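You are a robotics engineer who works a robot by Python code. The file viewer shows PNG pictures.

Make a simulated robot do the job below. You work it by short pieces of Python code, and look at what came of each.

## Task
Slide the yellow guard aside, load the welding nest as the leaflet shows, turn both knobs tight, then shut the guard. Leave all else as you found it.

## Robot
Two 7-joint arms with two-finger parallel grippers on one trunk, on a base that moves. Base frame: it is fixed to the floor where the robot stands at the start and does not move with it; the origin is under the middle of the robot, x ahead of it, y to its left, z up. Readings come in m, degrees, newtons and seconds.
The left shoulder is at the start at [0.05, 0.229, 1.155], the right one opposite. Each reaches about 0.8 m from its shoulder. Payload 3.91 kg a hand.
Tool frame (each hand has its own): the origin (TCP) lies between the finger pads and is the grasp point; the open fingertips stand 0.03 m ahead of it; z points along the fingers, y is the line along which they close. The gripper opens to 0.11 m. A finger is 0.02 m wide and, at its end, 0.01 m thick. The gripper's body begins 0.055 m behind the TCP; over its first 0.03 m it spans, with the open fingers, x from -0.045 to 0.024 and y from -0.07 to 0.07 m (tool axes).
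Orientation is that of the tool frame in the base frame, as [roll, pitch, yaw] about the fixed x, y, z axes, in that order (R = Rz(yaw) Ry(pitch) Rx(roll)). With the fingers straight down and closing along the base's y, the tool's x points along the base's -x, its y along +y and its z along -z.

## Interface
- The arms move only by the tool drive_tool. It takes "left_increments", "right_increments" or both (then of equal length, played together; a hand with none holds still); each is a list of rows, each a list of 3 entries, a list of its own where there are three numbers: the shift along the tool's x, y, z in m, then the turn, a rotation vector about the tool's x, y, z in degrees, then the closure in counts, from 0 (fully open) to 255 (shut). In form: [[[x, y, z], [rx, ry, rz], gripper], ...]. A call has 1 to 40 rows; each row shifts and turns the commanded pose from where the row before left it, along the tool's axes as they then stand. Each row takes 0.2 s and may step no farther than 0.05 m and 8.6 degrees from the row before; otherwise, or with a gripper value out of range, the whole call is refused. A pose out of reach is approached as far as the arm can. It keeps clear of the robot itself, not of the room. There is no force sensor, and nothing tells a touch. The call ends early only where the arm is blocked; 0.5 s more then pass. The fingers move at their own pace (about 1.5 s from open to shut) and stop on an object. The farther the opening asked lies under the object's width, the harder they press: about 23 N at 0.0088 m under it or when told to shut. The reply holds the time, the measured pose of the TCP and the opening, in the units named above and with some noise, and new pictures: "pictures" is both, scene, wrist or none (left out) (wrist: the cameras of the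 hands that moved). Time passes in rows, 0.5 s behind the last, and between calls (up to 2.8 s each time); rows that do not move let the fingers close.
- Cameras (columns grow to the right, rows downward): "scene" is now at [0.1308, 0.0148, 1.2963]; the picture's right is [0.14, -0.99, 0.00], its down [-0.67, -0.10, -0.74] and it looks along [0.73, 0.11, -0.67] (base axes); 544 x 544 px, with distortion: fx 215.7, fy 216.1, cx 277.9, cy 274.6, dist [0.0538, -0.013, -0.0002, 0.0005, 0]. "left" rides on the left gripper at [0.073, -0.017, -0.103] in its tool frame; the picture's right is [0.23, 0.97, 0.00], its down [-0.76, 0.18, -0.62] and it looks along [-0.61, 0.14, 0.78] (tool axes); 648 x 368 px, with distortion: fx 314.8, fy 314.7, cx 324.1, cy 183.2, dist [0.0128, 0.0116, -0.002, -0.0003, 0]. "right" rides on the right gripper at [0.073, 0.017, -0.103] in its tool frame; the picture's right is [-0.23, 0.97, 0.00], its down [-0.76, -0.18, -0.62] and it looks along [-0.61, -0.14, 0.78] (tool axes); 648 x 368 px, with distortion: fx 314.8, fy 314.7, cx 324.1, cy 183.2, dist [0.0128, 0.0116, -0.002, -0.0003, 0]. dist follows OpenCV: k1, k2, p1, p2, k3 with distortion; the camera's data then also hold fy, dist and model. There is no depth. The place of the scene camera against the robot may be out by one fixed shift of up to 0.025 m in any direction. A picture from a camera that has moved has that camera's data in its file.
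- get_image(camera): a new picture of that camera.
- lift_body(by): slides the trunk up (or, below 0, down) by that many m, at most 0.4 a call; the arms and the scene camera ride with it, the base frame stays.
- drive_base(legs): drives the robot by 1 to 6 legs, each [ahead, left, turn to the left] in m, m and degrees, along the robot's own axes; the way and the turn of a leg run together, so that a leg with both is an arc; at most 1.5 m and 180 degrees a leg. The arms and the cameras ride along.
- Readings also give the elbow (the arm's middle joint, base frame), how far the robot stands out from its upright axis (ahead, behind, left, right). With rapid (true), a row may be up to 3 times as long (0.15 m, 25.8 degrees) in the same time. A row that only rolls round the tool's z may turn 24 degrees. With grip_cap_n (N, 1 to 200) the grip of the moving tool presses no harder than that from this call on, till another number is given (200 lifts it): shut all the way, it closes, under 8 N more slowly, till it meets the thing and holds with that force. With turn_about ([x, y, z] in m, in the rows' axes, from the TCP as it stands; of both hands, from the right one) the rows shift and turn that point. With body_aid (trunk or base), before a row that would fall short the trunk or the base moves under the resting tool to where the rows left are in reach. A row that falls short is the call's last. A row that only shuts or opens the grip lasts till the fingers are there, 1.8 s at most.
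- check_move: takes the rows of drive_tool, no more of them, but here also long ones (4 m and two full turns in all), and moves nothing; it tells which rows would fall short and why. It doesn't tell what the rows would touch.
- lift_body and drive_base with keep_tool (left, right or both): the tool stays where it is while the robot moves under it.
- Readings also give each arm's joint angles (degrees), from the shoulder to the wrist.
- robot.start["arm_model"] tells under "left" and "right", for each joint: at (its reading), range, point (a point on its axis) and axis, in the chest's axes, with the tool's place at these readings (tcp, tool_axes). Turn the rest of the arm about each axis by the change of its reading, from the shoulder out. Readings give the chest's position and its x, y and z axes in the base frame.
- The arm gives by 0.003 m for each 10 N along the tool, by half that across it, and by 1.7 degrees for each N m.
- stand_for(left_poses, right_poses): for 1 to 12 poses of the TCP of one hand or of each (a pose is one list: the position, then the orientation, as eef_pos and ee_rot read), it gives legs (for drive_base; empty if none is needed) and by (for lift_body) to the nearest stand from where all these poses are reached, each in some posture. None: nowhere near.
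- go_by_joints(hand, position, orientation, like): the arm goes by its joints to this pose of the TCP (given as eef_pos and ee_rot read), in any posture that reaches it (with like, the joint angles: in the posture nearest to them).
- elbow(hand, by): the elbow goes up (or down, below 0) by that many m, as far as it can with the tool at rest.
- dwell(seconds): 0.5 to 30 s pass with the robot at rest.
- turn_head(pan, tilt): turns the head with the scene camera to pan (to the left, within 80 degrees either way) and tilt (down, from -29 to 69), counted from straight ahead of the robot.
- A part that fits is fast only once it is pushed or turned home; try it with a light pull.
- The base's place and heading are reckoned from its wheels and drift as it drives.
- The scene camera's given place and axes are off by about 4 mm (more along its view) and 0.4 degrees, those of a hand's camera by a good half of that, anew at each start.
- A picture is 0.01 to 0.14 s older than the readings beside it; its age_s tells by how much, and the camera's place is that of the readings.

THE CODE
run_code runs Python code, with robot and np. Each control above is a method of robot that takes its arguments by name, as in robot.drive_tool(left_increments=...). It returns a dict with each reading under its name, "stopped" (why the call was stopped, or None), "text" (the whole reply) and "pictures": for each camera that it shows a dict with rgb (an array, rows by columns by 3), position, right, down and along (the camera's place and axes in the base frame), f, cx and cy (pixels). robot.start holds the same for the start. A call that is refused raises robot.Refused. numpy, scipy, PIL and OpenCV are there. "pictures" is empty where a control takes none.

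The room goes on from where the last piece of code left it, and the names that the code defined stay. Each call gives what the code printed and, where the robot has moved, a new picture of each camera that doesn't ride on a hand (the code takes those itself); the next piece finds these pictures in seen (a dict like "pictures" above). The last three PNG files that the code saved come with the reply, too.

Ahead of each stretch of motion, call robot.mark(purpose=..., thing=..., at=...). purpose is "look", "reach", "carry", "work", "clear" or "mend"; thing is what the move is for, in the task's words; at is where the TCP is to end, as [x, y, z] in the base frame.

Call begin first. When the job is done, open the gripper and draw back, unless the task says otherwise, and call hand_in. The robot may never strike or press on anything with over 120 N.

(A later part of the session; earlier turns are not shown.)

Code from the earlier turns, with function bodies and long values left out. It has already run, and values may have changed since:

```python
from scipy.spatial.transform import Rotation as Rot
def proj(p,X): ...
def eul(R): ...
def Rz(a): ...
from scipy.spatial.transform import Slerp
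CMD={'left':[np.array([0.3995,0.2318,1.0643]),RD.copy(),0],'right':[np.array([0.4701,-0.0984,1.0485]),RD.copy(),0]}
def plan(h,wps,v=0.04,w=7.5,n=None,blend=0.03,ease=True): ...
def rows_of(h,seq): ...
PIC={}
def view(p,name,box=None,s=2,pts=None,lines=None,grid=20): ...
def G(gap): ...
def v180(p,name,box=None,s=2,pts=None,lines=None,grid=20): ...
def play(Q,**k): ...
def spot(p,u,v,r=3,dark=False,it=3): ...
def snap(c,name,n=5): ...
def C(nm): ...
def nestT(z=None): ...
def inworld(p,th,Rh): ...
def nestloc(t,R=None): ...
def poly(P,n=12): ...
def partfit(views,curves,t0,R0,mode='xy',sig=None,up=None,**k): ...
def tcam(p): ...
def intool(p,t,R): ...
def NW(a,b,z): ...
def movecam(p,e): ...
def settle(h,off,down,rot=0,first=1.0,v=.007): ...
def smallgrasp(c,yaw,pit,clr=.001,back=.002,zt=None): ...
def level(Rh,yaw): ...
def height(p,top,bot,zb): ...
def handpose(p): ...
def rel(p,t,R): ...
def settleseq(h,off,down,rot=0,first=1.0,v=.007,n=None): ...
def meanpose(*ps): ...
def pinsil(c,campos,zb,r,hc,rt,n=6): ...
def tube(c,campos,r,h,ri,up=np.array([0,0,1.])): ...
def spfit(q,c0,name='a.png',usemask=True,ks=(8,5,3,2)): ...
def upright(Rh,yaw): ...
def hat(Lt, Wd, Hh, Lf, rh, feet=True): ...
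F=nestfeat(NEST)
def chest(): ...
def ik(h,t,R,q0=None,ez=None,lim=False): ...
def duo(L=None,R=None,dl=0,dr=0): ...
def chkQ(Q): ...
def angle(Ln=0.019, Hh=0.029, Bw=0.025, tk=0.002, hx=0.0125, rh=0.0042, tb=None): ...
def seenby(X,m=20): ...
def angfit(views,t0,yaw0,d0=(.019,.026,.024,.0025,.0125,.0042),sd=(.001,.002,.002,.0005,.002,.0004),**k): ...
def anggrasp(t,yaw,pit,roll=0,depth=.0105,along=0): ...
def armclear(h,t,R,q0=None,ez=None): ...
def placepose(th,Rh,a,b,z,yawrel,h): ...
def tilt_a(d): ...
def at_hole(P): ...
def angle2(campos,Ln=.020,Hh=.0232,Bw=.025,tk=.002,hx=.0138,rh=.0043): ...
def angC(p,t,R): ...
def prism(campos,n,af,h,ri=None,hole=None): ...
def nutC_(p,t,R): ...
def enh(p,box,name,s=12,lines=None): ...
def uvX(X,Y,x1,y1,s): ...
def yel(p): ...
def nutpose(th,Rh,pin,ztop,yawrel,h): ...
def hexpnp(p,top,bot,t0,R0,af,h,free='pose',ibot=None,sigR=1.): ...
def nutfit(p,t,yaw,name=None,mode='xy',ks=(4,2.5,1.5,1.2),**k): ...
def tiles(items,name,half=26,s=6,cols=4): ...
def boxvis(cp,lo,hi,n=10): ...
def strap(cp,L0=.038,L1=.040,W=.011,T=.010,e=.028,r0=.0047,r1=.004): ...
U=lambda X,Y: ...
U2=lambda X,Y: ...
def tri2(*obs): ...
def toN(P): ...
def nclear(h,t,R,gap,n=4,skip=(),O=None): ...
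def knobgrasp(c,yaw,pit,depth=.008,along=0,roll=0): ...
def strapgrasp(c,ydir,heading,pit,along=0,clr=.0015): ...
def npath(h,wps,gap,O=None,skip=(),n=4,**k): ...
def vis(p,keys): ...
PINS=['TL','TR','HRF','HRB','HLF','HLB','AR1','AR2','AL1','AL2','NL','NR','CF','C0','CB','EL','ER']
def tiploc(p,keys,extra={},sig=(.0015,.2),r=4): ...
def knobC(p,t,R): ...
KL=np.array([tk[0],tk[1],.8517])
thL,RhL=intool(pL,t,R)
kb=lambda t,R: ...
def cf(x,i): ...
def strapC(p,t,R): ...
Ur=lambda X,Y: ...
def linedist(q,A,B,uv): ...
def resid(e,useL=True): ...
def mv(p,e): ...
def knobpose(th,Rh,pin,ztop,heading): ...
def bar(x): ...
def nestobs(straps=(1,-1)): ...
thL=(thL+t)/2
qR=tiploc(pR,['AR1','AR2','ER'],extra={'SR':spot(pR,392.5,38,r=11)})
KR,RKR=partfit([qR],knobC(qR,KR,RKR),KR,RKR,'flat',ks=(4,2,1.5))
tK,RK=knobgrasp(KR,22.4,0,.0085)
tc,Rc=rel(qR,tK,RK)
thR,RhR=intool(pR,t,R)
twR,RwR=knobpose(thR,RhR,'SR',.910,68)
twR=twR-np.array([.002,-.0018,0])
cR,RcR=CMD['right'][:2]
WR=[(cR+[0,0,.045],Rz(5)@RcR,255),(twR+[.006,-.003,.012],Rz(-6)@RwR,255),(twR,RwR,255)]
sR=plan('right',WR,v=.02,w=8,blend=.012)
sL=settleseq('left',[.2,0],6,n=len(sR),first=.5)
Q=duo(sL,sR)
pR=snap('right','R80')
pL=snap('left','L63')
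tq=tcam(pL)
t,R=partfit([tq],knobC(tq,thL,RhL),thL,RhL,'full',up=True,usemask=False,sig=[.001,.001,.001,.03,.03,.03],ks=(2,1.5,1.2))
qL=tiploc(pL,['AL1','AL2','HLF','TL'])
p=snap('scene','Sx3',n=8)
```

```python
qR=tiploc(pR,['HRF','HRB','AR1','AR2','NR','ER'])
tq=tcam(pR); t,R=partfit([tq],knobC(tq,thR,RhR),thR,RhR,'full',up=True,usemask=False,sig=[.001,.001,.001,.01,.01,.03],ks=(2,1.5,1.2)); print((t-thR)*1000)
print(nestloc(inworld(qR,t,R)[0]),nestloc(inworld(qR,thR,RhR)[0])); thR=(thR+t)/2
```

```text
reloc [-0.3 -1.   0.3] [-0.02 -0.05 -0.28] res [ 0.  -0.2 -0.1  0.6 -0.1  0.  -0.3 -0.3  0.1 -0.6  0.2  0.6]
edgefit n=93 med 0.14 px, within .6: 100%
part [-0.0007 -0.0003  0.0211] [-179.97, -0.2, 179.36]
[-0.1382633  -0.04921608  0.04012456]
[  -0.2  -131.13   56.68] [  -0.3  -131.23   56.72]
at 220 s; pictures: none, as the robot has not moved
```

```python
sR=settleseq('right',[-.25,.45],13.5,n=5,first=.8); sL=settleseq('left',[.3,0],5,n=5,first=.8)
robot.mark(purpose='carry',thing='red knobs',at=sR[-1][0].tolist())
play(duo(sL,sR))
def knobstate(h,name,th,Rh,keys):
    p=snap(h,name); tq=tcam(p); t,R=partfit([tq],knobC(tq,th,Rh),th,Rh,'full',up=True,usemask=False,sig=[.001,.001,.001,.03,.03,.05],ks=(3,2,1.5,1.2),quiet=True)
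    q=tiploc(p,keys) if keys else p; tk,Rk=inworld(q,t,R); print(h,'in hand moved',((t-th)*1000).round(1),np.degrees(Rot.from_matrix(Rh.T@R).as_rotvec()).round(1),'knob',nestloc(tk),Rk[:,2].round(3)); return p,q,t,R
pL,qL,t,R=knobstate('left','L64',thL,RhL,['AL1','AL2','HLF','TL']); enh(pL,(280,80,380,180),'a.png',8)
pR,qR,t,R=knobstate('right','R81',thR,RhR,['HRF','AR2','NR','ER']); enh(pR,(275,70,375,180),'b.png',8)
```

```text
t=221.5 stop=None chest=[0.324, 0.0018, 1.1534] tilt=[-0.02  0.02]
 l: [0.6559, 0.217, 0.9096] [179.5, -27.2, 165.8] gap 0.0325 err [-3.5  1.7  1. ] [ 0.2  0.2 -0.4] q [103, 44, -120, 112, 111, -86, 46]
 r: [0.6587, -0.0424, 0.9192] [179.6, 0.2, -112.1] gap 0.0326 err [ 1.6 -0.7  1.6] [ 0.3  0.1 -0.1] q [112, 18, -121, 120, -81, 59, -154]
part [0.0057 0.0006 0.0233] [158.87, 17.67, 132.22]
reloc [ 0.4 -1.6 -0.6] [-0.   -0.06 -0.15] res [-0.2  0.   0.1 -0.1 -0.1  0.1  0.1 -0.1]
left in hand moved [ 0.2  0.2 -0. ] [-1.3  0.9 -0.1] knob [-1.0000e-02  1.3219e+02  3.7940e+01] [0.005 0.026 1.   ]
part [-0.0005 -0.0002  0.0208] [-178.6, -1.24, 178.34]
reloc [ 0.   0.  -0.4] [ 0.02 -0.08 -0.16] res [-0.  -0.  -0.5  0.   0.1 -0.5  0.2  0.4]
right in hand moved [ 0.1  0.  -0.3] [1.6 1.3 1.5] knob [   0.21 -132.34   44.64] [0.034 0.008 0.999]
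at 221 s; pictures: scene, a.png, b.png
```

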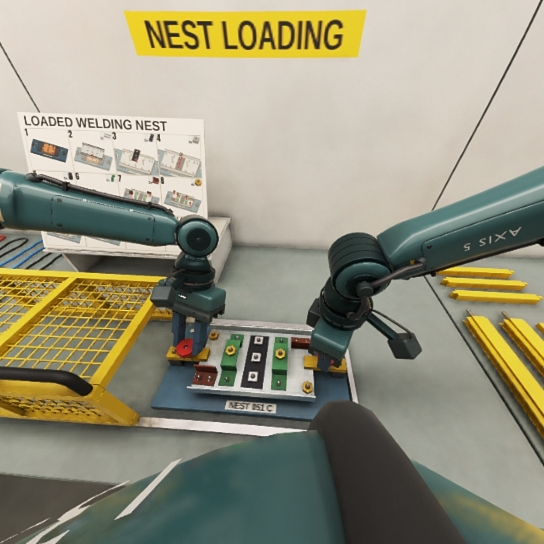

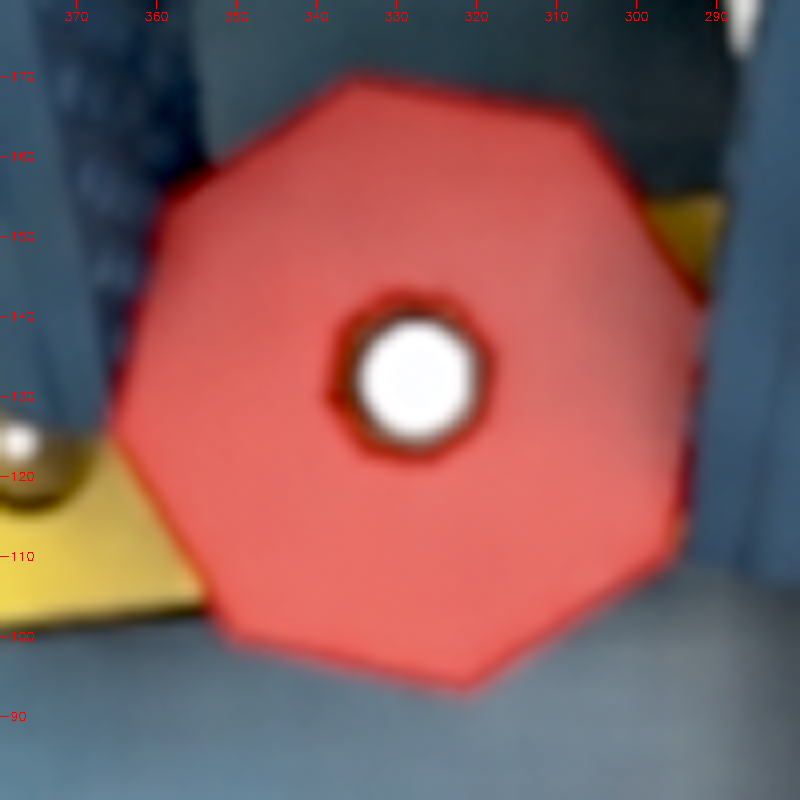

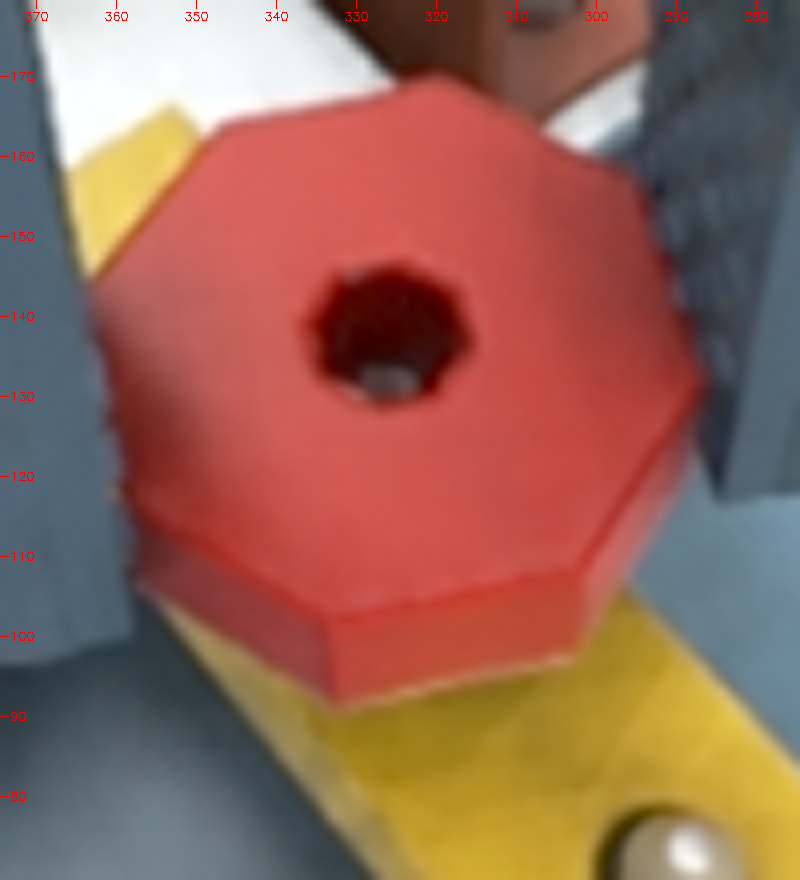

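```python
sR=settleseq('right',[.1,-.4],10.5,n=4,first=2); sL=settleseq('left',[0,.4],4.2,n=4,first=.8)
robot.mark(purpose='work',thing='red knobs',at=sR[-1][0].tolist())
play(duo(sL,sR))
pL,qL,t,R=knobstate('left','L65',thL,RhL,['AL1','AL2','HLF','TL']); enh(pL,(280,80,380,180),'a.png',8)
pR,qR,t,R=knobstate('right','R82',thR,RhR,['HRF','AR2','NR','ER']); enh(pR,(275,70,375,180),'b.png',8)
```

```text
t=222.4 stop=None chest=[0.3248, 0.0009, 1.1545] tilt=[-0.09  0.01]
 l: [0.6559, 0.2169, 0.9096] [179.5, -27.3, 165.9] gap 0.0325 err [-3.5  2.   5.2] [ 0.2  0.3 -0.3] q [103, 44, -120, 112, 111, -86, 45]
 r: [0.6594, -0.0418, 0.9122] [179.7, 0.2, -112.1] gap 0.0326 err [ 2.4 -0.5  5.1] [ 0.2  0.  -0.1] q [111, 18, -122, 120, -82, 59, -154]
part [0.0057 0.0006 0.0233] [158.83, 17.64, 132.2]
reloc [ 0.3 -1.7 -0.6] [-0.03 -0.05 -0.09] res [-0.1  0.1  0.1 -0.1  0.   0.1  0.  -0.1]
left in hand moved [0.1 0.2 0. ] [-1.3  0.9 -0.1] knob [  0.   132.19  37.97] [0.006 0.025 1.   ]
part [-0.0003 -0.0002  0.0206] [-178.32, -1.46, 178.21]
reloc [-0.1 -0.6 -0.4] [ 0.07 -0.08 -0.26] res [ 0.  -0.1 -0.7  0.   0.1 -0.5  0.2  0.5]
right in hand moved [ 0.3  0.  -0.5] [1.9 1.5 1.6] knob [ 1.1000e-01 -1.3174e+02  3.8550e+01] [0.036 0.012 0.999]
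at 222 s; pictures: scene, a.png, b.png
```

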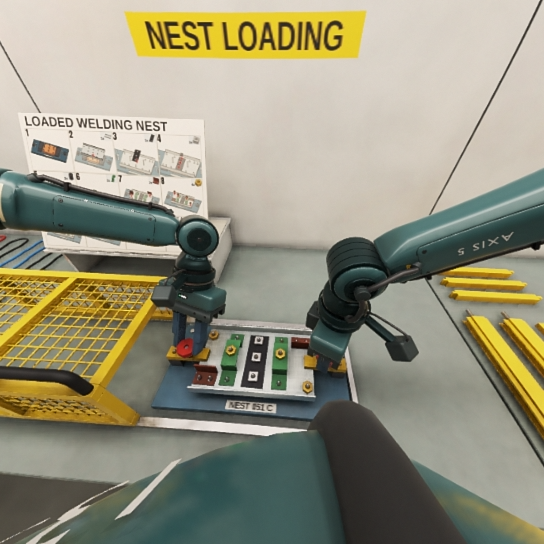

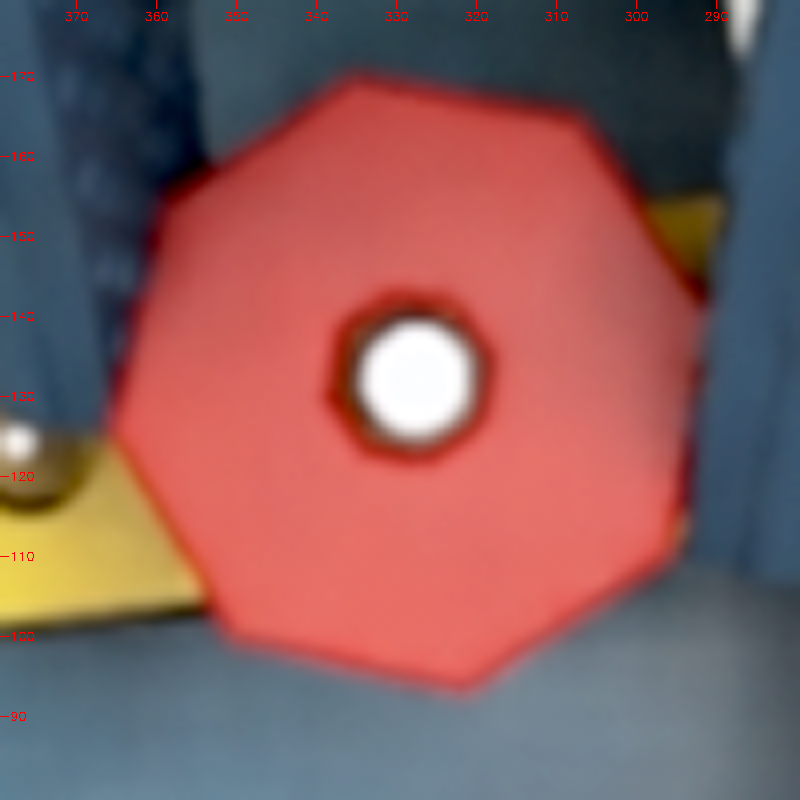

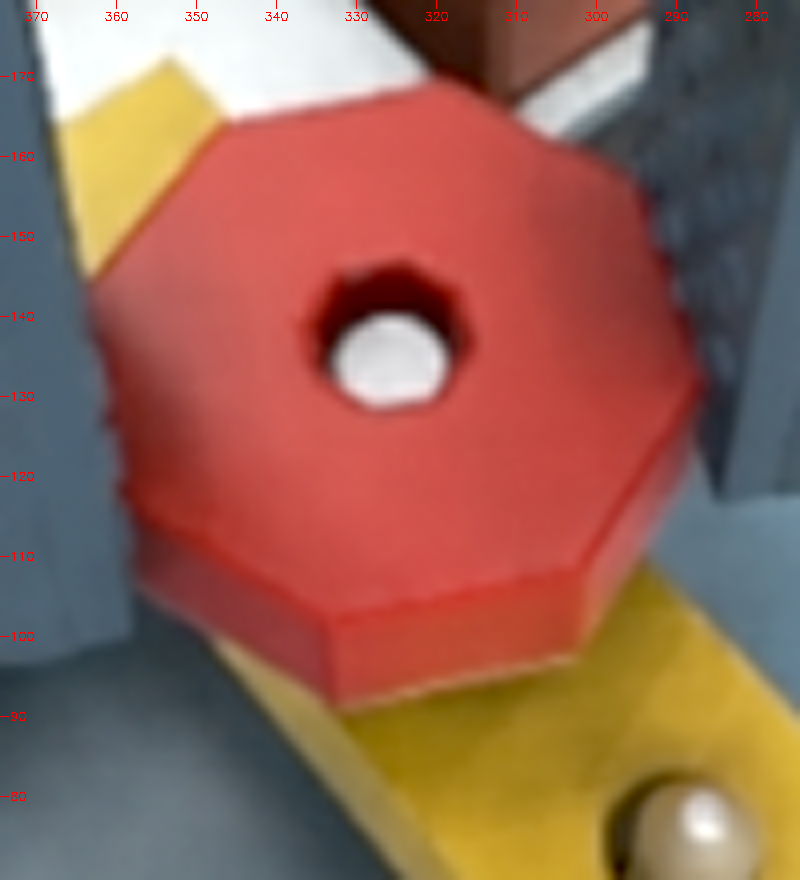

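```python
def roll(h,deg,step=24,g=None):
    c,R,g0=CMD[h]; n=int(np.ceil(abs(deg)/step-1e-9)); return [(c.copy(),R@Rz(deg*(i+1)/n),g0 if g is None else g) for i in range(n)]
sR=roll('right',92,step=23); print(eul(sR[-1][1]),rows_of('right',sR)[0])
robot.mark(purpose='work',thing='right red knob',at=CMD['right'][0].tolist())
play({'right':sR})
pR=snap('right','R83'); ks=[k for k in vis(pR,PINS) if np.linalg.norm(proj(pR,F[k])[0]-[325,135])>48]; print(ks)
pR,qR,t,R=knobstate('right','R83',thR,RhR,ks); v180(pR,'b.png',(180,0,480,230),4)
```

```text
[-179.97, -0.2, 156.0] [[0.0, 0.0, 0.0], [0.0, 0.0, 23.0], 255]
t=223.7 stop=None chest=[0.3257, 0.0019, 1.1528] tilt=[-0.09  0.02]
 l: [0.6559, 0.2169, 0.9096] [179.5, -27.3, 165.9] gap 0.0325 err [-3.5  2.   5.2] [ 0.2  0.3 -0.3] q [103, 44, -120, 112, 111, -86, 46]
 r: [0.6585, -0.0424, 0.913] [179.9, 0.0, 156.0] gap 0.0326 err [ 1.5 -1.1  5.9] [ 0.  -0.2 -0. ] q [116, 14, -126, 120, -79, 54, -62]
['HRB', 'AR1', 'AR2']
part [-0.0007 -0.0004  0.0213] [-178.62, -0.76, 179.39]
reloc [-1.   0.4  0.2] [-0.    0.03 -0.15] res [-0.  -0.2 -0.1 -0.   0.2  0.2]
right in hand moved [-0.1 -0.1  0.2] [1.6 0.8 0.5] knob [  -1.34 -131.3    38.18] [ 0.003 -0.029  1.   ]
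at 224 s; pictures: scene, b.png
```

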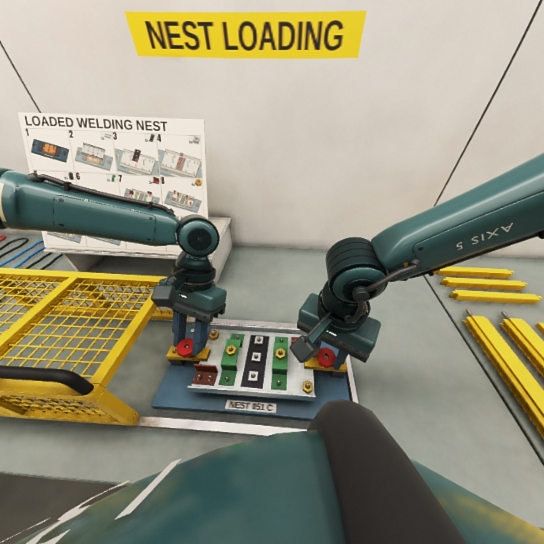

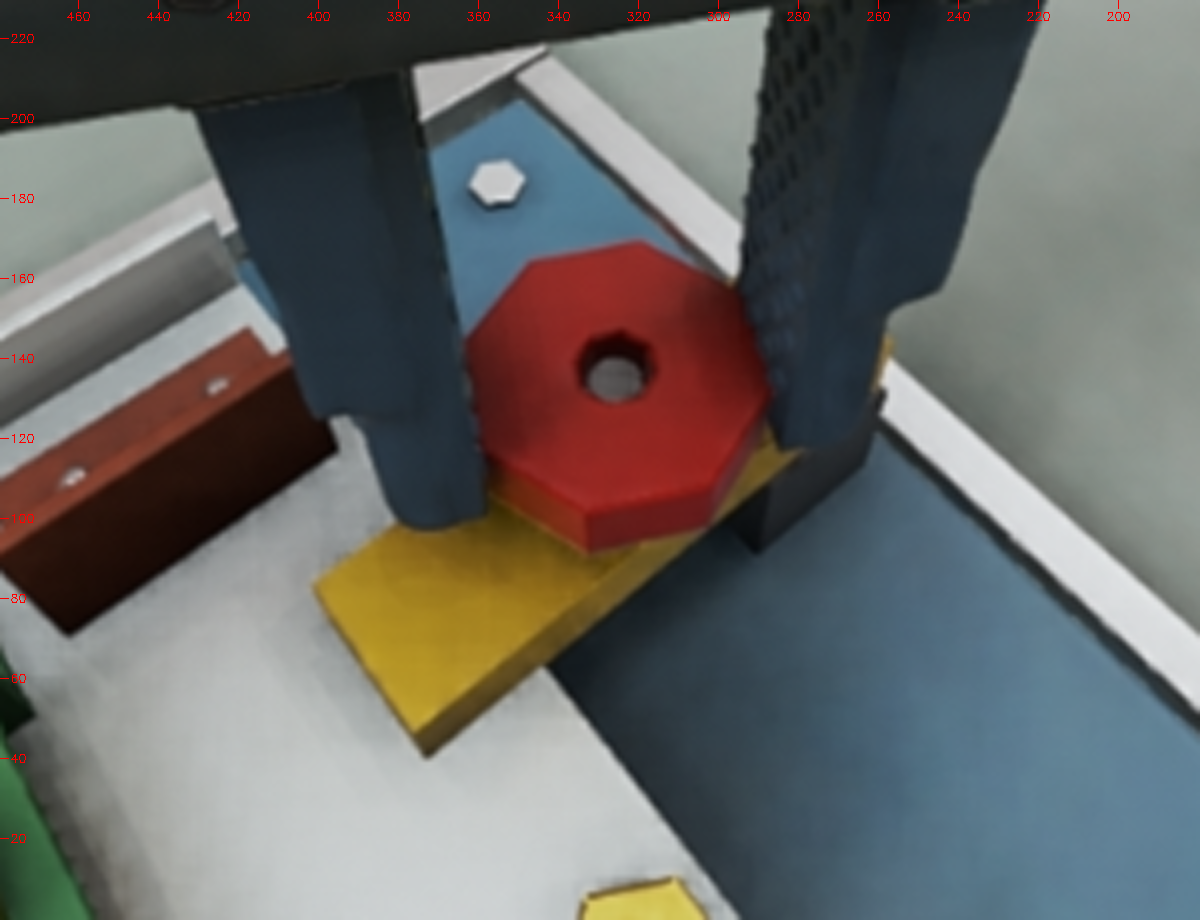

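```python
def swing(h,th,deg,n,dz=0):
    c,R,g=CMD[h]; k=c+R@th; out=[]
    for i in range(1,n+1):
        Ri=Rz(-deg*i/n)@R; out.append((k-Ri@th+[0,0,dz*i/n],Ri,g))
    return out
sL=swing('left',thL,104,13,dz=.001); sR=roll('right',117,step=9)
print([nclear('left',t+[-.002,.001,.004],R,.033,n=1,skip=('studL',))[0] for t,R,g in sL[::3]])
Q=duo(sL,sR); chkQ(Q)
```

```text
[(8.4, 'tip-1', 'strapL'), (8.6, 'tip-1', 'strapL'), (6.6, 'tip-1', 'angL'), (9.9, 'tip1', 'strapL'), (9.5, 'tip1', 'strapL')]
13 rows: every row is in reach
at 224 s; pictures: scene
```

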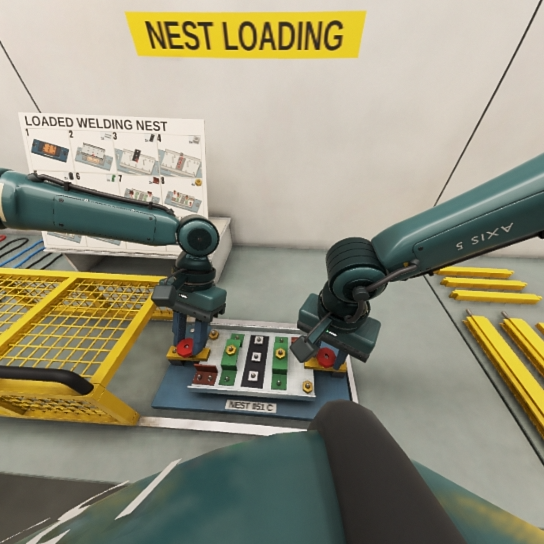

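```python
robot.mark(purpose='work',thing='red knobs',at=sL[-1][0].tolist())
play(Q)
def kkeys(p,c=(326,135),r=50): return [k for k in vis(p,PINS) if np.linalg.norm(proj(p,F[k])[0]-c)>r]
def kstate(h,name,th,Rh,file=None):
    p=snap(h,name); tq=tcam(p)
    import io,contextlib
    best=None
    with contextlib.redirect_stdout(io.StringIO()):
        t,R=partfit([tq],knobC(tq,th,Rh),th,Rh,'full',up=True,usemask=False,sig=[.001,.001,.001,.03,.03,.15],ks=(5,3,2,1.5,1.2),quiet=True)
        ks=kkeys(p); q=tiploc(p,ks) if len(ks)>=2 else p
    tk,Rk=inworld(q,t,R); print(h,ks,'in hand moved',((t-th)*1000).round(1),np.degrees(Rot.from_matrix(Rh.T@R).as_rotvec()).round(1),'knob',nestloc(tk),'yaw',round(eul(Rk)[2]%45,1))
    if file: v180(q,file,(200,20,460,220),4,lines=[c@Rk.T+tk for c in knobC(q,tk,Rk)],pts=[F[k] for k in ks]+[F['SL' if h=='left' else 'SR']])
    return q,t,R
qL,t,R=kstate('left','L66',thL,RhL,'a.png'); qR,t,R=kstate('right','R84',thR,RhR,'b.png')
```

```text
t=226.6 stop=None chest=[0.3249, 0.0025, 1.1544] tilt=[-0.05  0.06]
 l: [0.6336, 0.2075, 0.9093] [179.4, -27.5, 62.3] gap 0.0325 err [-3.1  1.8  3.9] [ 0.4 -0.4  0. ] q [108, 33, -128, 139, 72, -88, -13]
 r: [0.6597, -0.0418, 0.9124] [-180.0, -0.3, 39.0] gap 0.0326 err [ 2.7 -0.5  5.3] [ 0.1 -0.4 -0. ] q [123, 9, -133, 120, -73, 45, 52]
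left ['HLB', 'NL', 'EL'] in hand moved [-0.   0.1 -0.3] [-1.2 -0.1  0.6] knob [  0.45 131.62  37.29] yaw 18.9
right ['TR', 'HRF', 'CF'] in hand moved [-0.2  0.1 -0.2] [0.2 2.1 0. ] knob [   1.81 -135.42   45.38] yaw 38.5
at 227 s; pictures: scene, a.png, b.png
```

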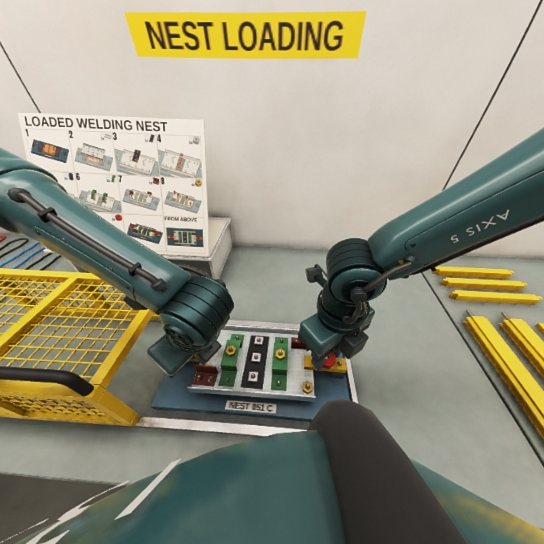

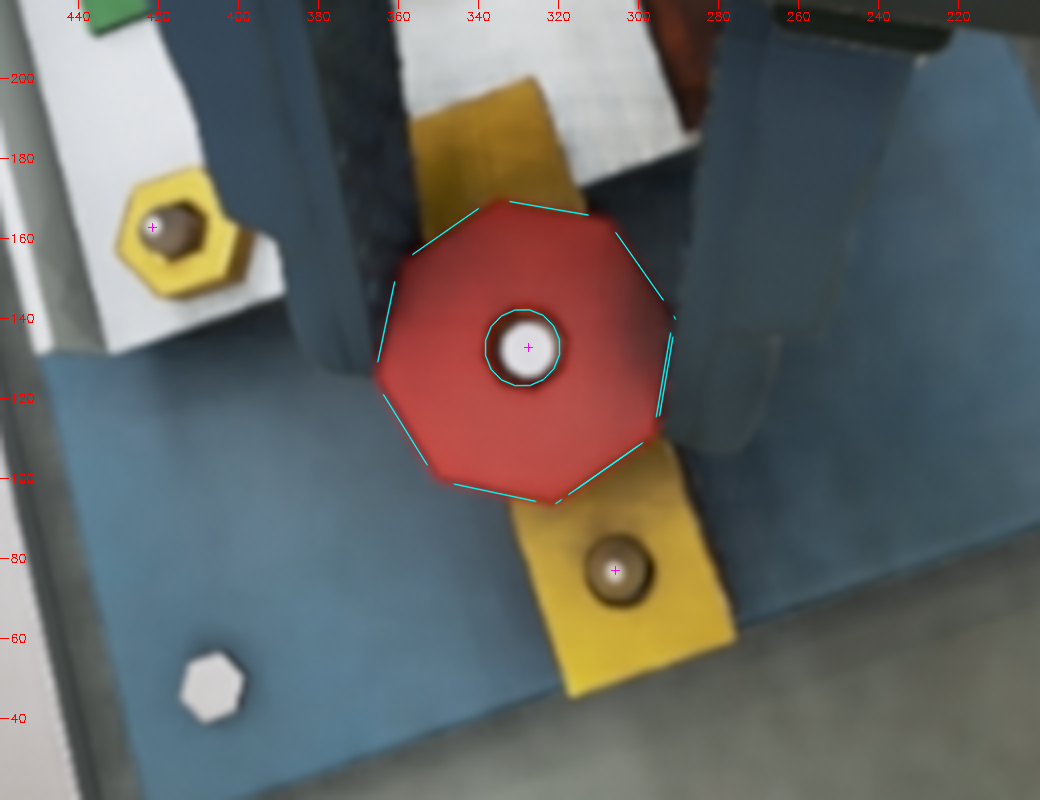

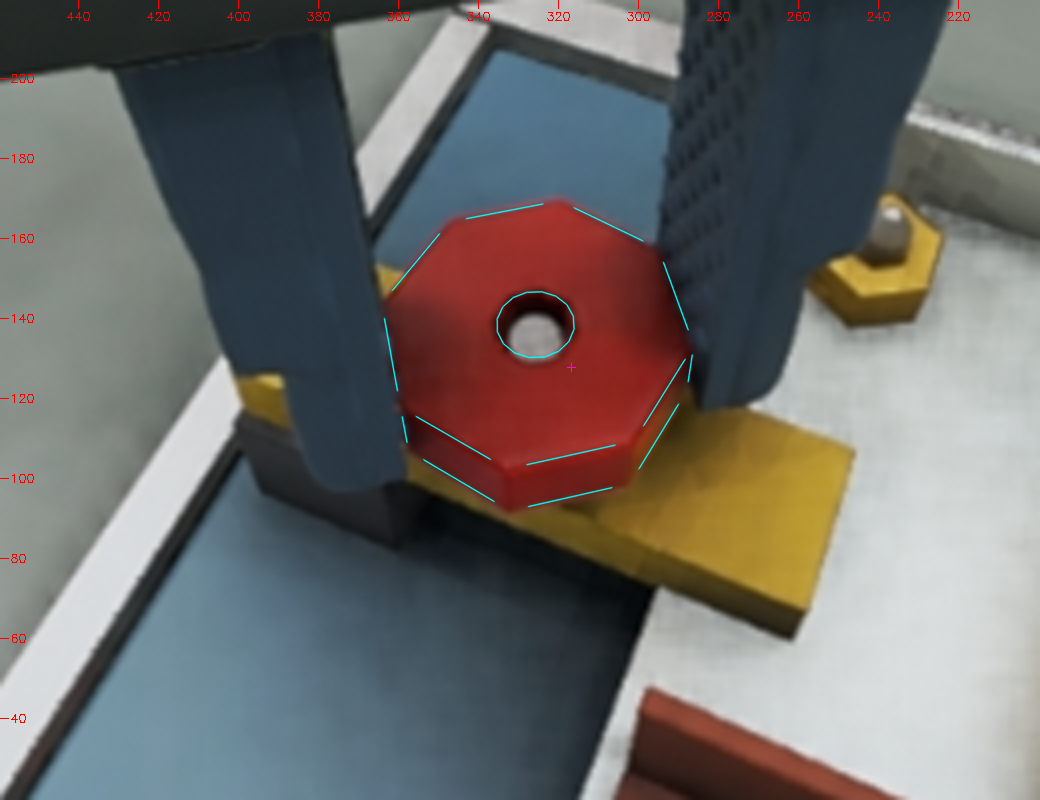

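```python
q80=tiploc(C('R80'),['HRF','HRB','AR1','AR2','NR','ER']); q68=tiploc(C('R68'),['NR','AR2'],extra={'SR':(321.9,111.8)}); q63=tiploc(C('R63'),['HLB','NR','C0','CB','ER','HRB']); q78=tiploc(C('R78'),['AR1','AR2','ER'],extra={'SR':spot(C('R78'),392.5,38,r=11)})
V3=lambda X,Y:uvX(X,Y,520,240,3)
X,e=tri2((q80,V3(1005,411)),(q68,V3(158,311)),(q63,V3(957,158)),(q78,V3(698,290))); print('base corner',X.round(4),nestloc(X),e)
X,e=tri2((q80,V3(903,391)),(q68,V3(235,370)),(q78,V3(618,338))); print('bolt',X.round(4),nestloc(X),e)
p=snap('scene','Sx4',n=10); view(p,'a.png',(290,320,360,390),12,grid=10)
print([s for s in seenby(KR,5) if s[3]<.45 and abs(PIC[s[0]]['position'][2]-.85)<.09],[s for s in seenby(KL,5) if s[3]<.45 and abs(PIC[s[0]]['position'][2]-.85)<.09])
```

```text
reloc [-0.3 -1.   0.3] [-0.02 -0.05 -0.28] res [ 0.  -0.2 -0.1  0.6 -0.1  0.  -0.3 -0.3  0.1 -0.6  0.2  0.6]
reloc [-0.3 -0.7 -0.4] [-0.11  0.04 -0.01] res [-0.1  0.4  0.3  0.2 -0.2 -0.8]
reloc [ 0.  -1.2 -0.7] [0.04 0.09 0.03] res [-0.  -0.2 -0.2 -0.3 -0.   0.2  0.   0.3  0.4  0.1 -0.2 -0. ]
reloc [ 0.4  0.4 -0.7] [ 0.04 -0.24  0.08] res [-0.  -0.1 -0.3  0.  -0.1 -0.1  0.4  0.1]
base corner [ 0.7462 -0.0822  0.8331] [  84.17 -176.86  -20.09] [[-0.4, -0.8], [0.1, -0.9], [-0.6, 0.3], [0.6, 0.2]]
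bolt [ 0.7287 -0.0662  0.8378] [  67.8  -159.71  -15.42] [[-0.0, 0.0], [0.2, 0.1], [0.1, -0.2]]
[('L9', 90, 197, 0.3), ('L14', 58, 191, 0.24), ('R28', 48, 159, 0.23), ('R29', 44, 160, 0.23)] [('L7', 119, 173, 0.23), ('R76', 257, 122, 0.17), ('R77', 256, 125, 0.17)]
at 227 s; pictures: a.png
```

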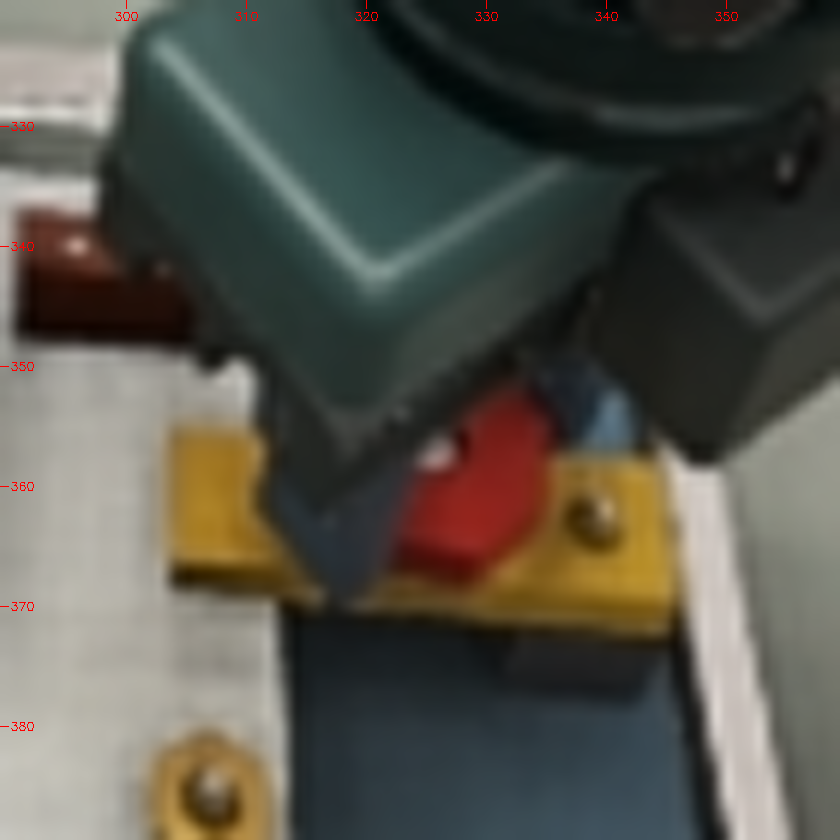

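```python
sR=roll('right',108,step=22); c,R,g=sR[-1]; sR+=[(c+[0,0,.004],R,g),(c+[0,0,.0075],R,g)]
cL,RcL,_=CMD['left']; sL=[(cL+[0,0,.003],RcL,255),(cL+[0,0,.0062],RcL,255)]
Q=duo(sL,sR,5,0); r=robot.check_move(**{h+'_increments':rows_of(h,q) for h,q in Q.items()}); print(r['text']); assert 'every row' in r['text']
robot.mark(purpose='work',thing='red knobs',at=sR[-1][0].tolist())
play(Q)
def kkeys(p,c=(326,135),r=50):
    out=[]
    for k in vis(p,PINS):
        uv=proj(p,F[k])[0]
        if np.linalg.norm(uv-c)>r and 12<uv[1]<205 and 110<uv[0]<540: out.append(k)
    return out
qL,t,R=kstate('left','L67',thL,RhL,'a.png'); qR,t,R=kstate('right','R85',thR,RhR,'b.png')
```

```text
every row is in reach
t=228.2 stop=None chest=[0.3267, 0.0013, 1.1541] tilt=[0.06 0.04]
 l: [0.6337, 0.2076, 0.9094] [179.5, -27.1, 62.1] gap 0.0325 err [-3.   1.9 -2.2] [ 0.1 -0.2 -0.1] q [109, 34, -127, 139, 72, -87, -13]
 r: [0.6604, -0.0426, 0.912] [179.9, 0.0, -68.9] gap 0.0326 err [ 3.4 -1.3 -2.6] [-0.1 -0.1  0.1] q [126, 6, -136, 120, -68, 41, 158]
left ['NL', 'EL'] in hand moved [-0.   0.2 -0.2] [-1.3  0.1  1.1] knob [  0.55 131.53  37.1 ] yaw 18.2
right ['ER'] in hand moved [-0.2  0.  -0.3] [0.7 2.1 0.9] knob [   0.78 -131.24   37.89] yaw 22.1
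at 228 s; pictures: scene, a.png, b.png
```

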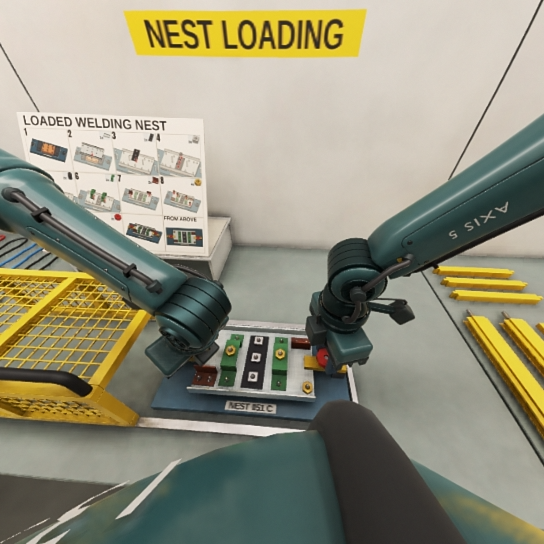

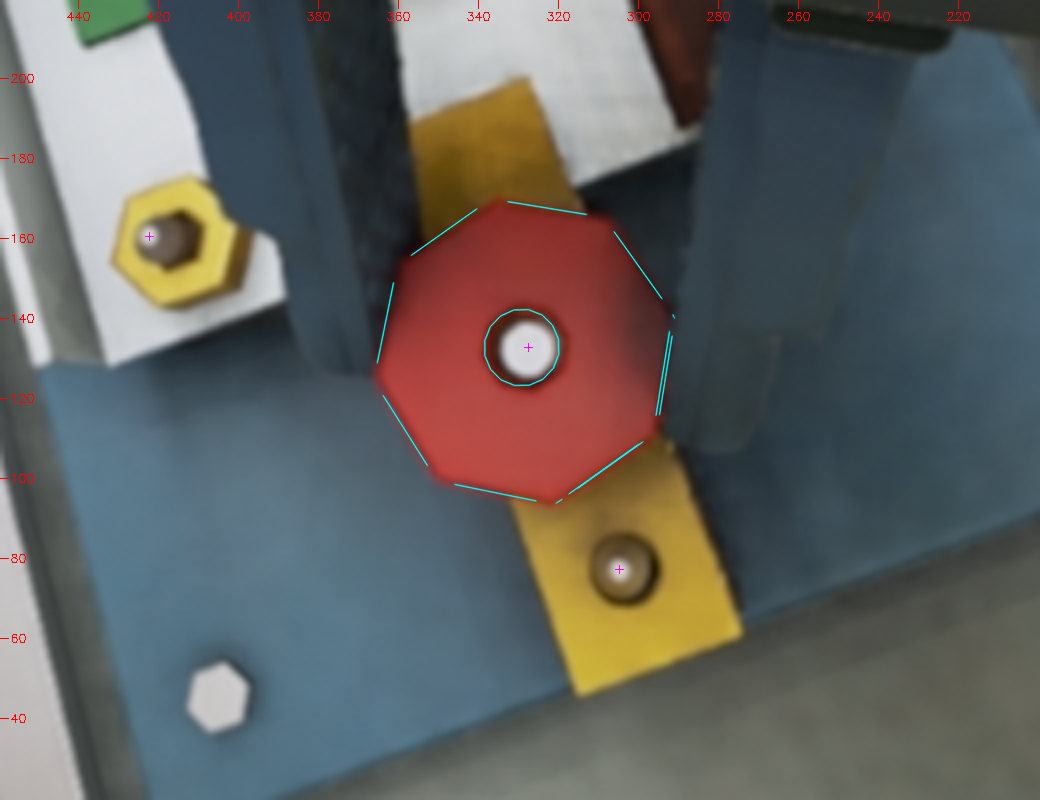

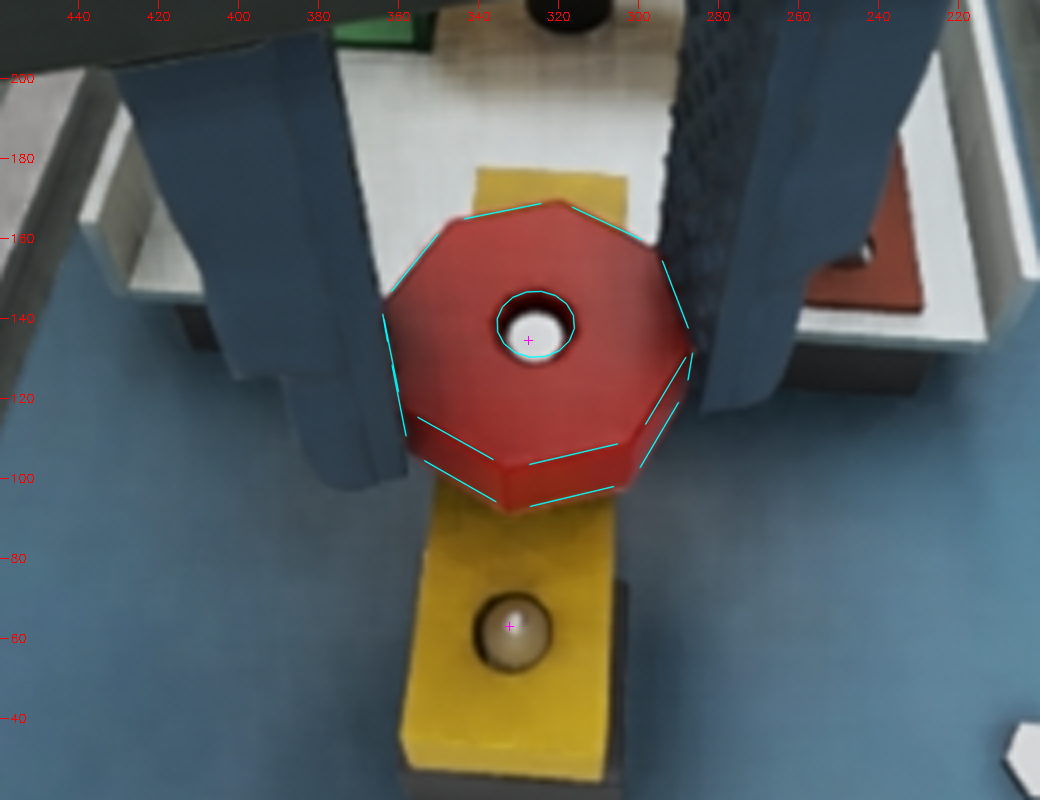

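```python
SLc=np.r_[F['SL'][:2],0]; SRc=np.r_[F['SR'][:2],0]; Z0=nestT()[0][2]
for ztop in(.8903,.8865):
    res_=[]
    for hd in range(63,-255,-9):
        t,R=knobgrasp(SLc+[0,0,ztop],hd,0,.0065); res_+=[c+(hd,) for c in nclear('left',t,R,.042,n=3,skip=('studL',))]
    best={}
    for c in sorted(res_): best.setdefault(c[2],c)
    print(ztop,list(best.values())[:5])
cL,RcL,_=CMD['left']; cR,RcR,_=CMD['right']; go_=G(.042)
bl=np.array([-.0028,.0003,.0002])
tV,RV=knobgrasp(SLc+[0,0,Z0+.037],-118+27,0,.0065); tV=tV-bl
k0=cL+RcL@thL; kV=tV+RV@[0,0,.0235]
sl=Slerp([0,1],Rot.from_matrix([RcL,RV])); sL=[]
for i in range(1,6):
    u=i/5; R=sl(u).as_matrix(); th=thL*(1-u)+np.array([0,0,.0235])*u; sL.append((k0*(1-u)+kV*u-R@th,R,go_))
n=7; sL+=[(tV,RV@Rz(-(63.2+91)*i/n),go_) for i in range(1,n+1)]
sL=[(cL-[0,0,.002],RcL,255),(cL-[0,0,.002],RcL,go_)]+sL
c=cR-[0,0,.002]; sR=[(c,RcR,255),(c,RcR,go_)]+[(c,RcR@Rz(-315*i/14),go_) for i in range(1,15)]
print([nclear('left',t+bl,R,.042,n=1,skip=('studL',))[0] for t,R,g in sL[1:8]])
Q=duo(sL,sR); chkQ(Q)
```

```text
0.8903 [(3.9, 'tip-1', 'angL', -63), (7.8, 'rail', 'bar', -252), (8.8, 'tip-1', 'heelL', -198), (15.1, 'tip-1', 'strapL', -180)]
0.8865 [(3.5, 'tip-1', 'angL', -63), (4.0, 'rail', 'bar', -252), (5.0, 'tip-1', 'heelL', -198), (11.3, 'tip-1', 'strapL', -234), (18.7, 'tip1', 'nutL', -99)]
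[(10.0, 'tip1', 'strapL'), (13.2, 'tip1', 'strapL'), (14.5, 'tip1', 'strapL'), (15.6, 'tip1', 'strapL'), (16.4, 'tip1', 'strapL'), (15.9, 'tip-1', 'angL'), (5.3, 'tip-1', 'angL')]
16 rows: every row is in reach
at 228 s; pictures: scene
```

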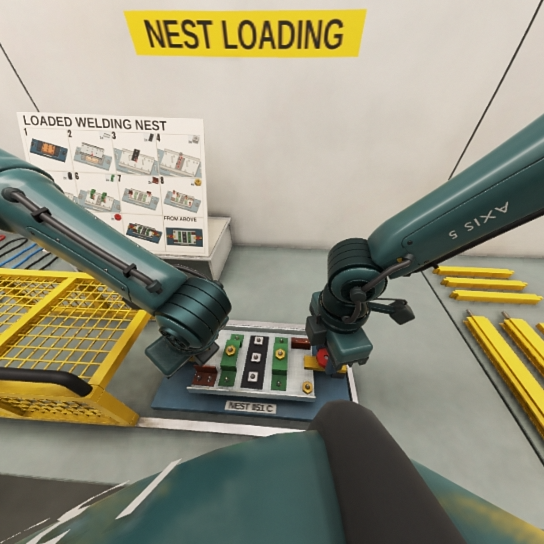

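```python
robot.mark(purpose='reach',thing='red knobs',at=tV.tolist())
play(Q)
def kopen(h,name,ztop,file=None,yaw0=None):
    """the knob as seen with open fingers: place in the tool frame and turn of its flats against the pads"""
    import io,contextlib
    p=snap(h,name); pin='SL' if h=='left' else 'SR'; c=np.r_[F[pin][:2],Z0+ztop/1000]; hd=eul(handpose(p)[1])[2]+180
    with contextlib.redirect_stdout(io.StringIO()):
        ks=kkeys(p); q=tiploc(p,ks) if len(ks)>=2 else p; best=None
        for y in(0,15,30):
            s=io.StringIO()
            with contextlib.redirect_stdout(s):
                t,R=partfit([q],knobC(q,c,Rz(hd+y)),c,Rz(hd+y),'xy',ks=(5,3,2),quiet=True); t,R=partfit([q],knobC(q,t,R),t,R,'flat',ks=(2,1.5,1.2))
            L=s.getvalue().split('edgefit')[-1].split(); sc=float(L[2])
            if best is None or sc<best[0]: best=(sc,t,R)
    _,t,R=best; th,Rh=intool(q,t,R); off=(eul(R)[2]-hd+22.5)%45-22.5
    print(h,ks,'fit',best[0],'knob',nestloc(t),'in tool',(th*1000).round(1),'flats off by',round(off,1),'yaw',round(eul(R)[2]%45,1))
    if file: v180(q,file,(200,20,460,220),4,lines=[c_@R.T+t for c_ in knobC(q,t,R)],pts=[F[k] for k in ks]+[F[pin]])
    return q,t,R,th,Rh,off
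oL_=kopen('left','L68',37,'a.png'); oR_=kopen('right','R86',37,'b.png')
```

```text
t=232.2 stop=None chest=[0.3263, 0.001, 1.1521] tilt=[0. 0.]
 l: [0.6421, 0.2205, 0.9142] [-179.8, 0.0, -117.1] gap 0.0414 err [-2.3  0.9  0.7] [-0.1 -0.2 -0.3] q [106, 60, -119, 135, 85, -73, 137]
 r: [0.6593, -0.0426, 0.9136] [179.6, -0.1, -114.0] gap 0.0417 err [ 2.3 -1.3  1. ] [ 0.   0.2 -0. ] q [107, 20, -117, 120, -85, 64, -152]
left ['AL2', 'NL'] fit 0.07 knob [  0.26 132.3   37.2 ] in tool [-1.9  1.1 23.7] flats off by -1.3 yaw 16.6
right ['HRF', 'AR2', 'NR', 'ER'] fit 0.16 knob [  -0.27 -132.06   37.98] in tool [-0.4  0.2 22.4] flats off by 0.4 yaw 21.5
at 232 s; pictures: scene, a.png, b.png
```

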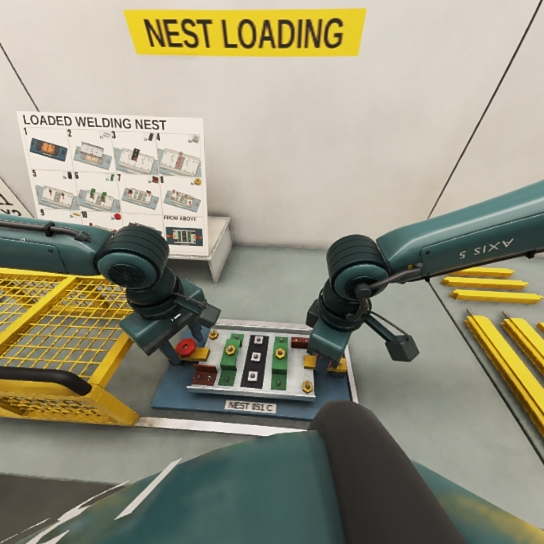

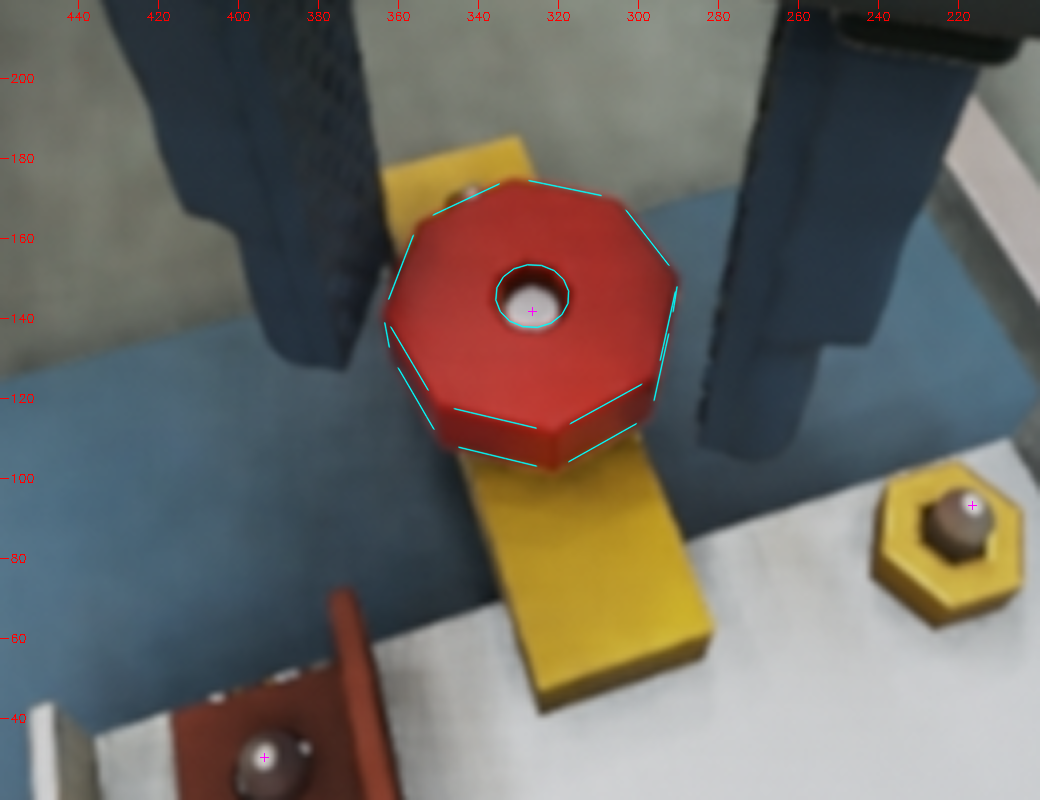

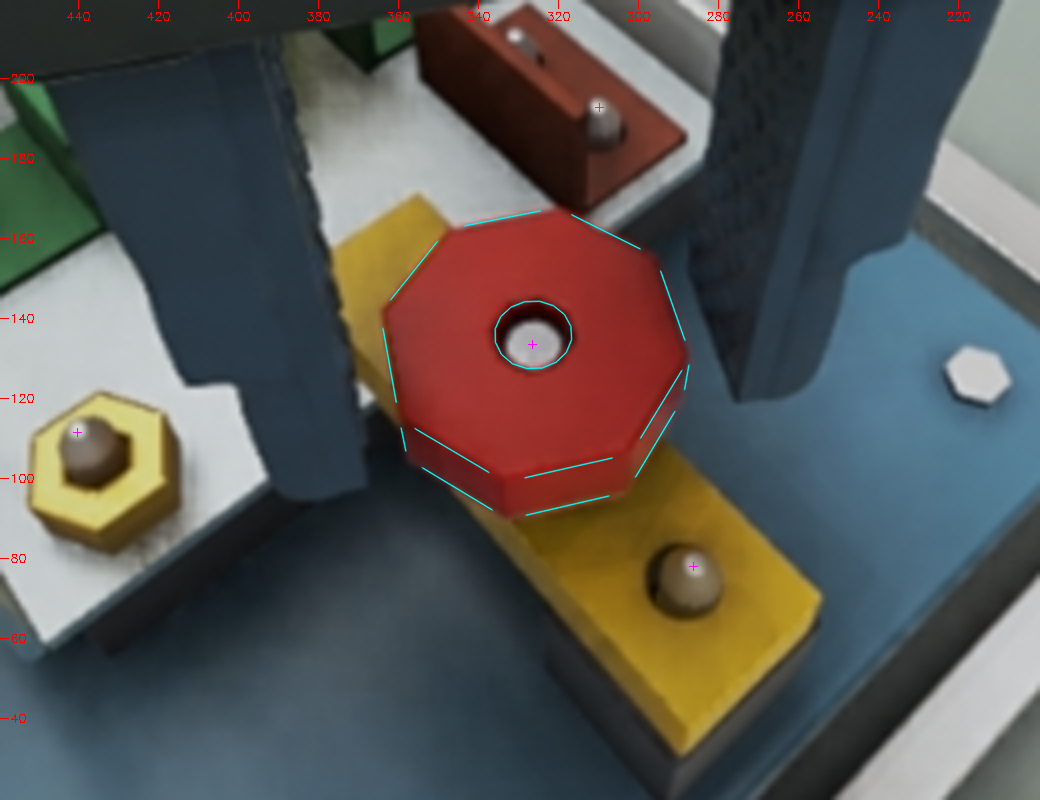

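```python
cL,RcL,_=CMD['left']; cR,RcR,_=CMD['right']
cL2=cL+RcL@[-.0019,.0006,.0005]; RL2=Rz(-1.0)@RcL; cR2=cR+RcR@[-.0003,.0003,.0006]; RR2=Rz(.3)@RcR
sL=[(cL2,RL2,go_),(cL2,RL2,255)]+[(cL2,RL2@Rz(22.5*i),255) for i in range(1,8)]
sR=[(cR2,RR2,go_),(cR2,RR2,255)]+[(cR2,RR2@Rz(22.5*i),255) for i in range(1,8)]
robot.mark(purpose='work',thing='red knobs',at=cL2.tolist())
play(duo(sL,sR))
oL_=kopen('left','L69',36.5,'a.png'); oR_=kopen('right','R87',36.5,'b.png')
```

```text
t=234.7 stop=None chest=[0.3266, 0.0027, 1.1527] tilt=[0.01 0.  ]
 l: [0.6411, 0.2213, 0.9124] [-179.9, 0.1, 84.1] gap 0.0324 err [-3.6 -0.3 -0.6] [-0.1  0.1 -0.6] q [110, 59, -124, 135, 86, -71, -22]
 r: [0.659, -0.0421, 0.9129] [180.0, -0.6, 88.4] gap 0.0328 err [ 2.1 -1.2  0.9] [ 0.5 -0.2 -0.4] q [114, 16, -123, 120, -81, 56, 6]
left ['EL'] fit 0.15 knob [-3.0000e-02  1.3212e+02  3.6550e+01] in tool [-0.8  0.4 22.8] flats off by 0.2 yaw 39.3
right ['AR2', 'NR'] fit 0.21 knob [  -0.17 -132.07   36.37] in tool [-1.  -0.4 23.2] flats off by 2.0 yaw 0.4
at 235 s; pictures: scene, a.png, b.png
```

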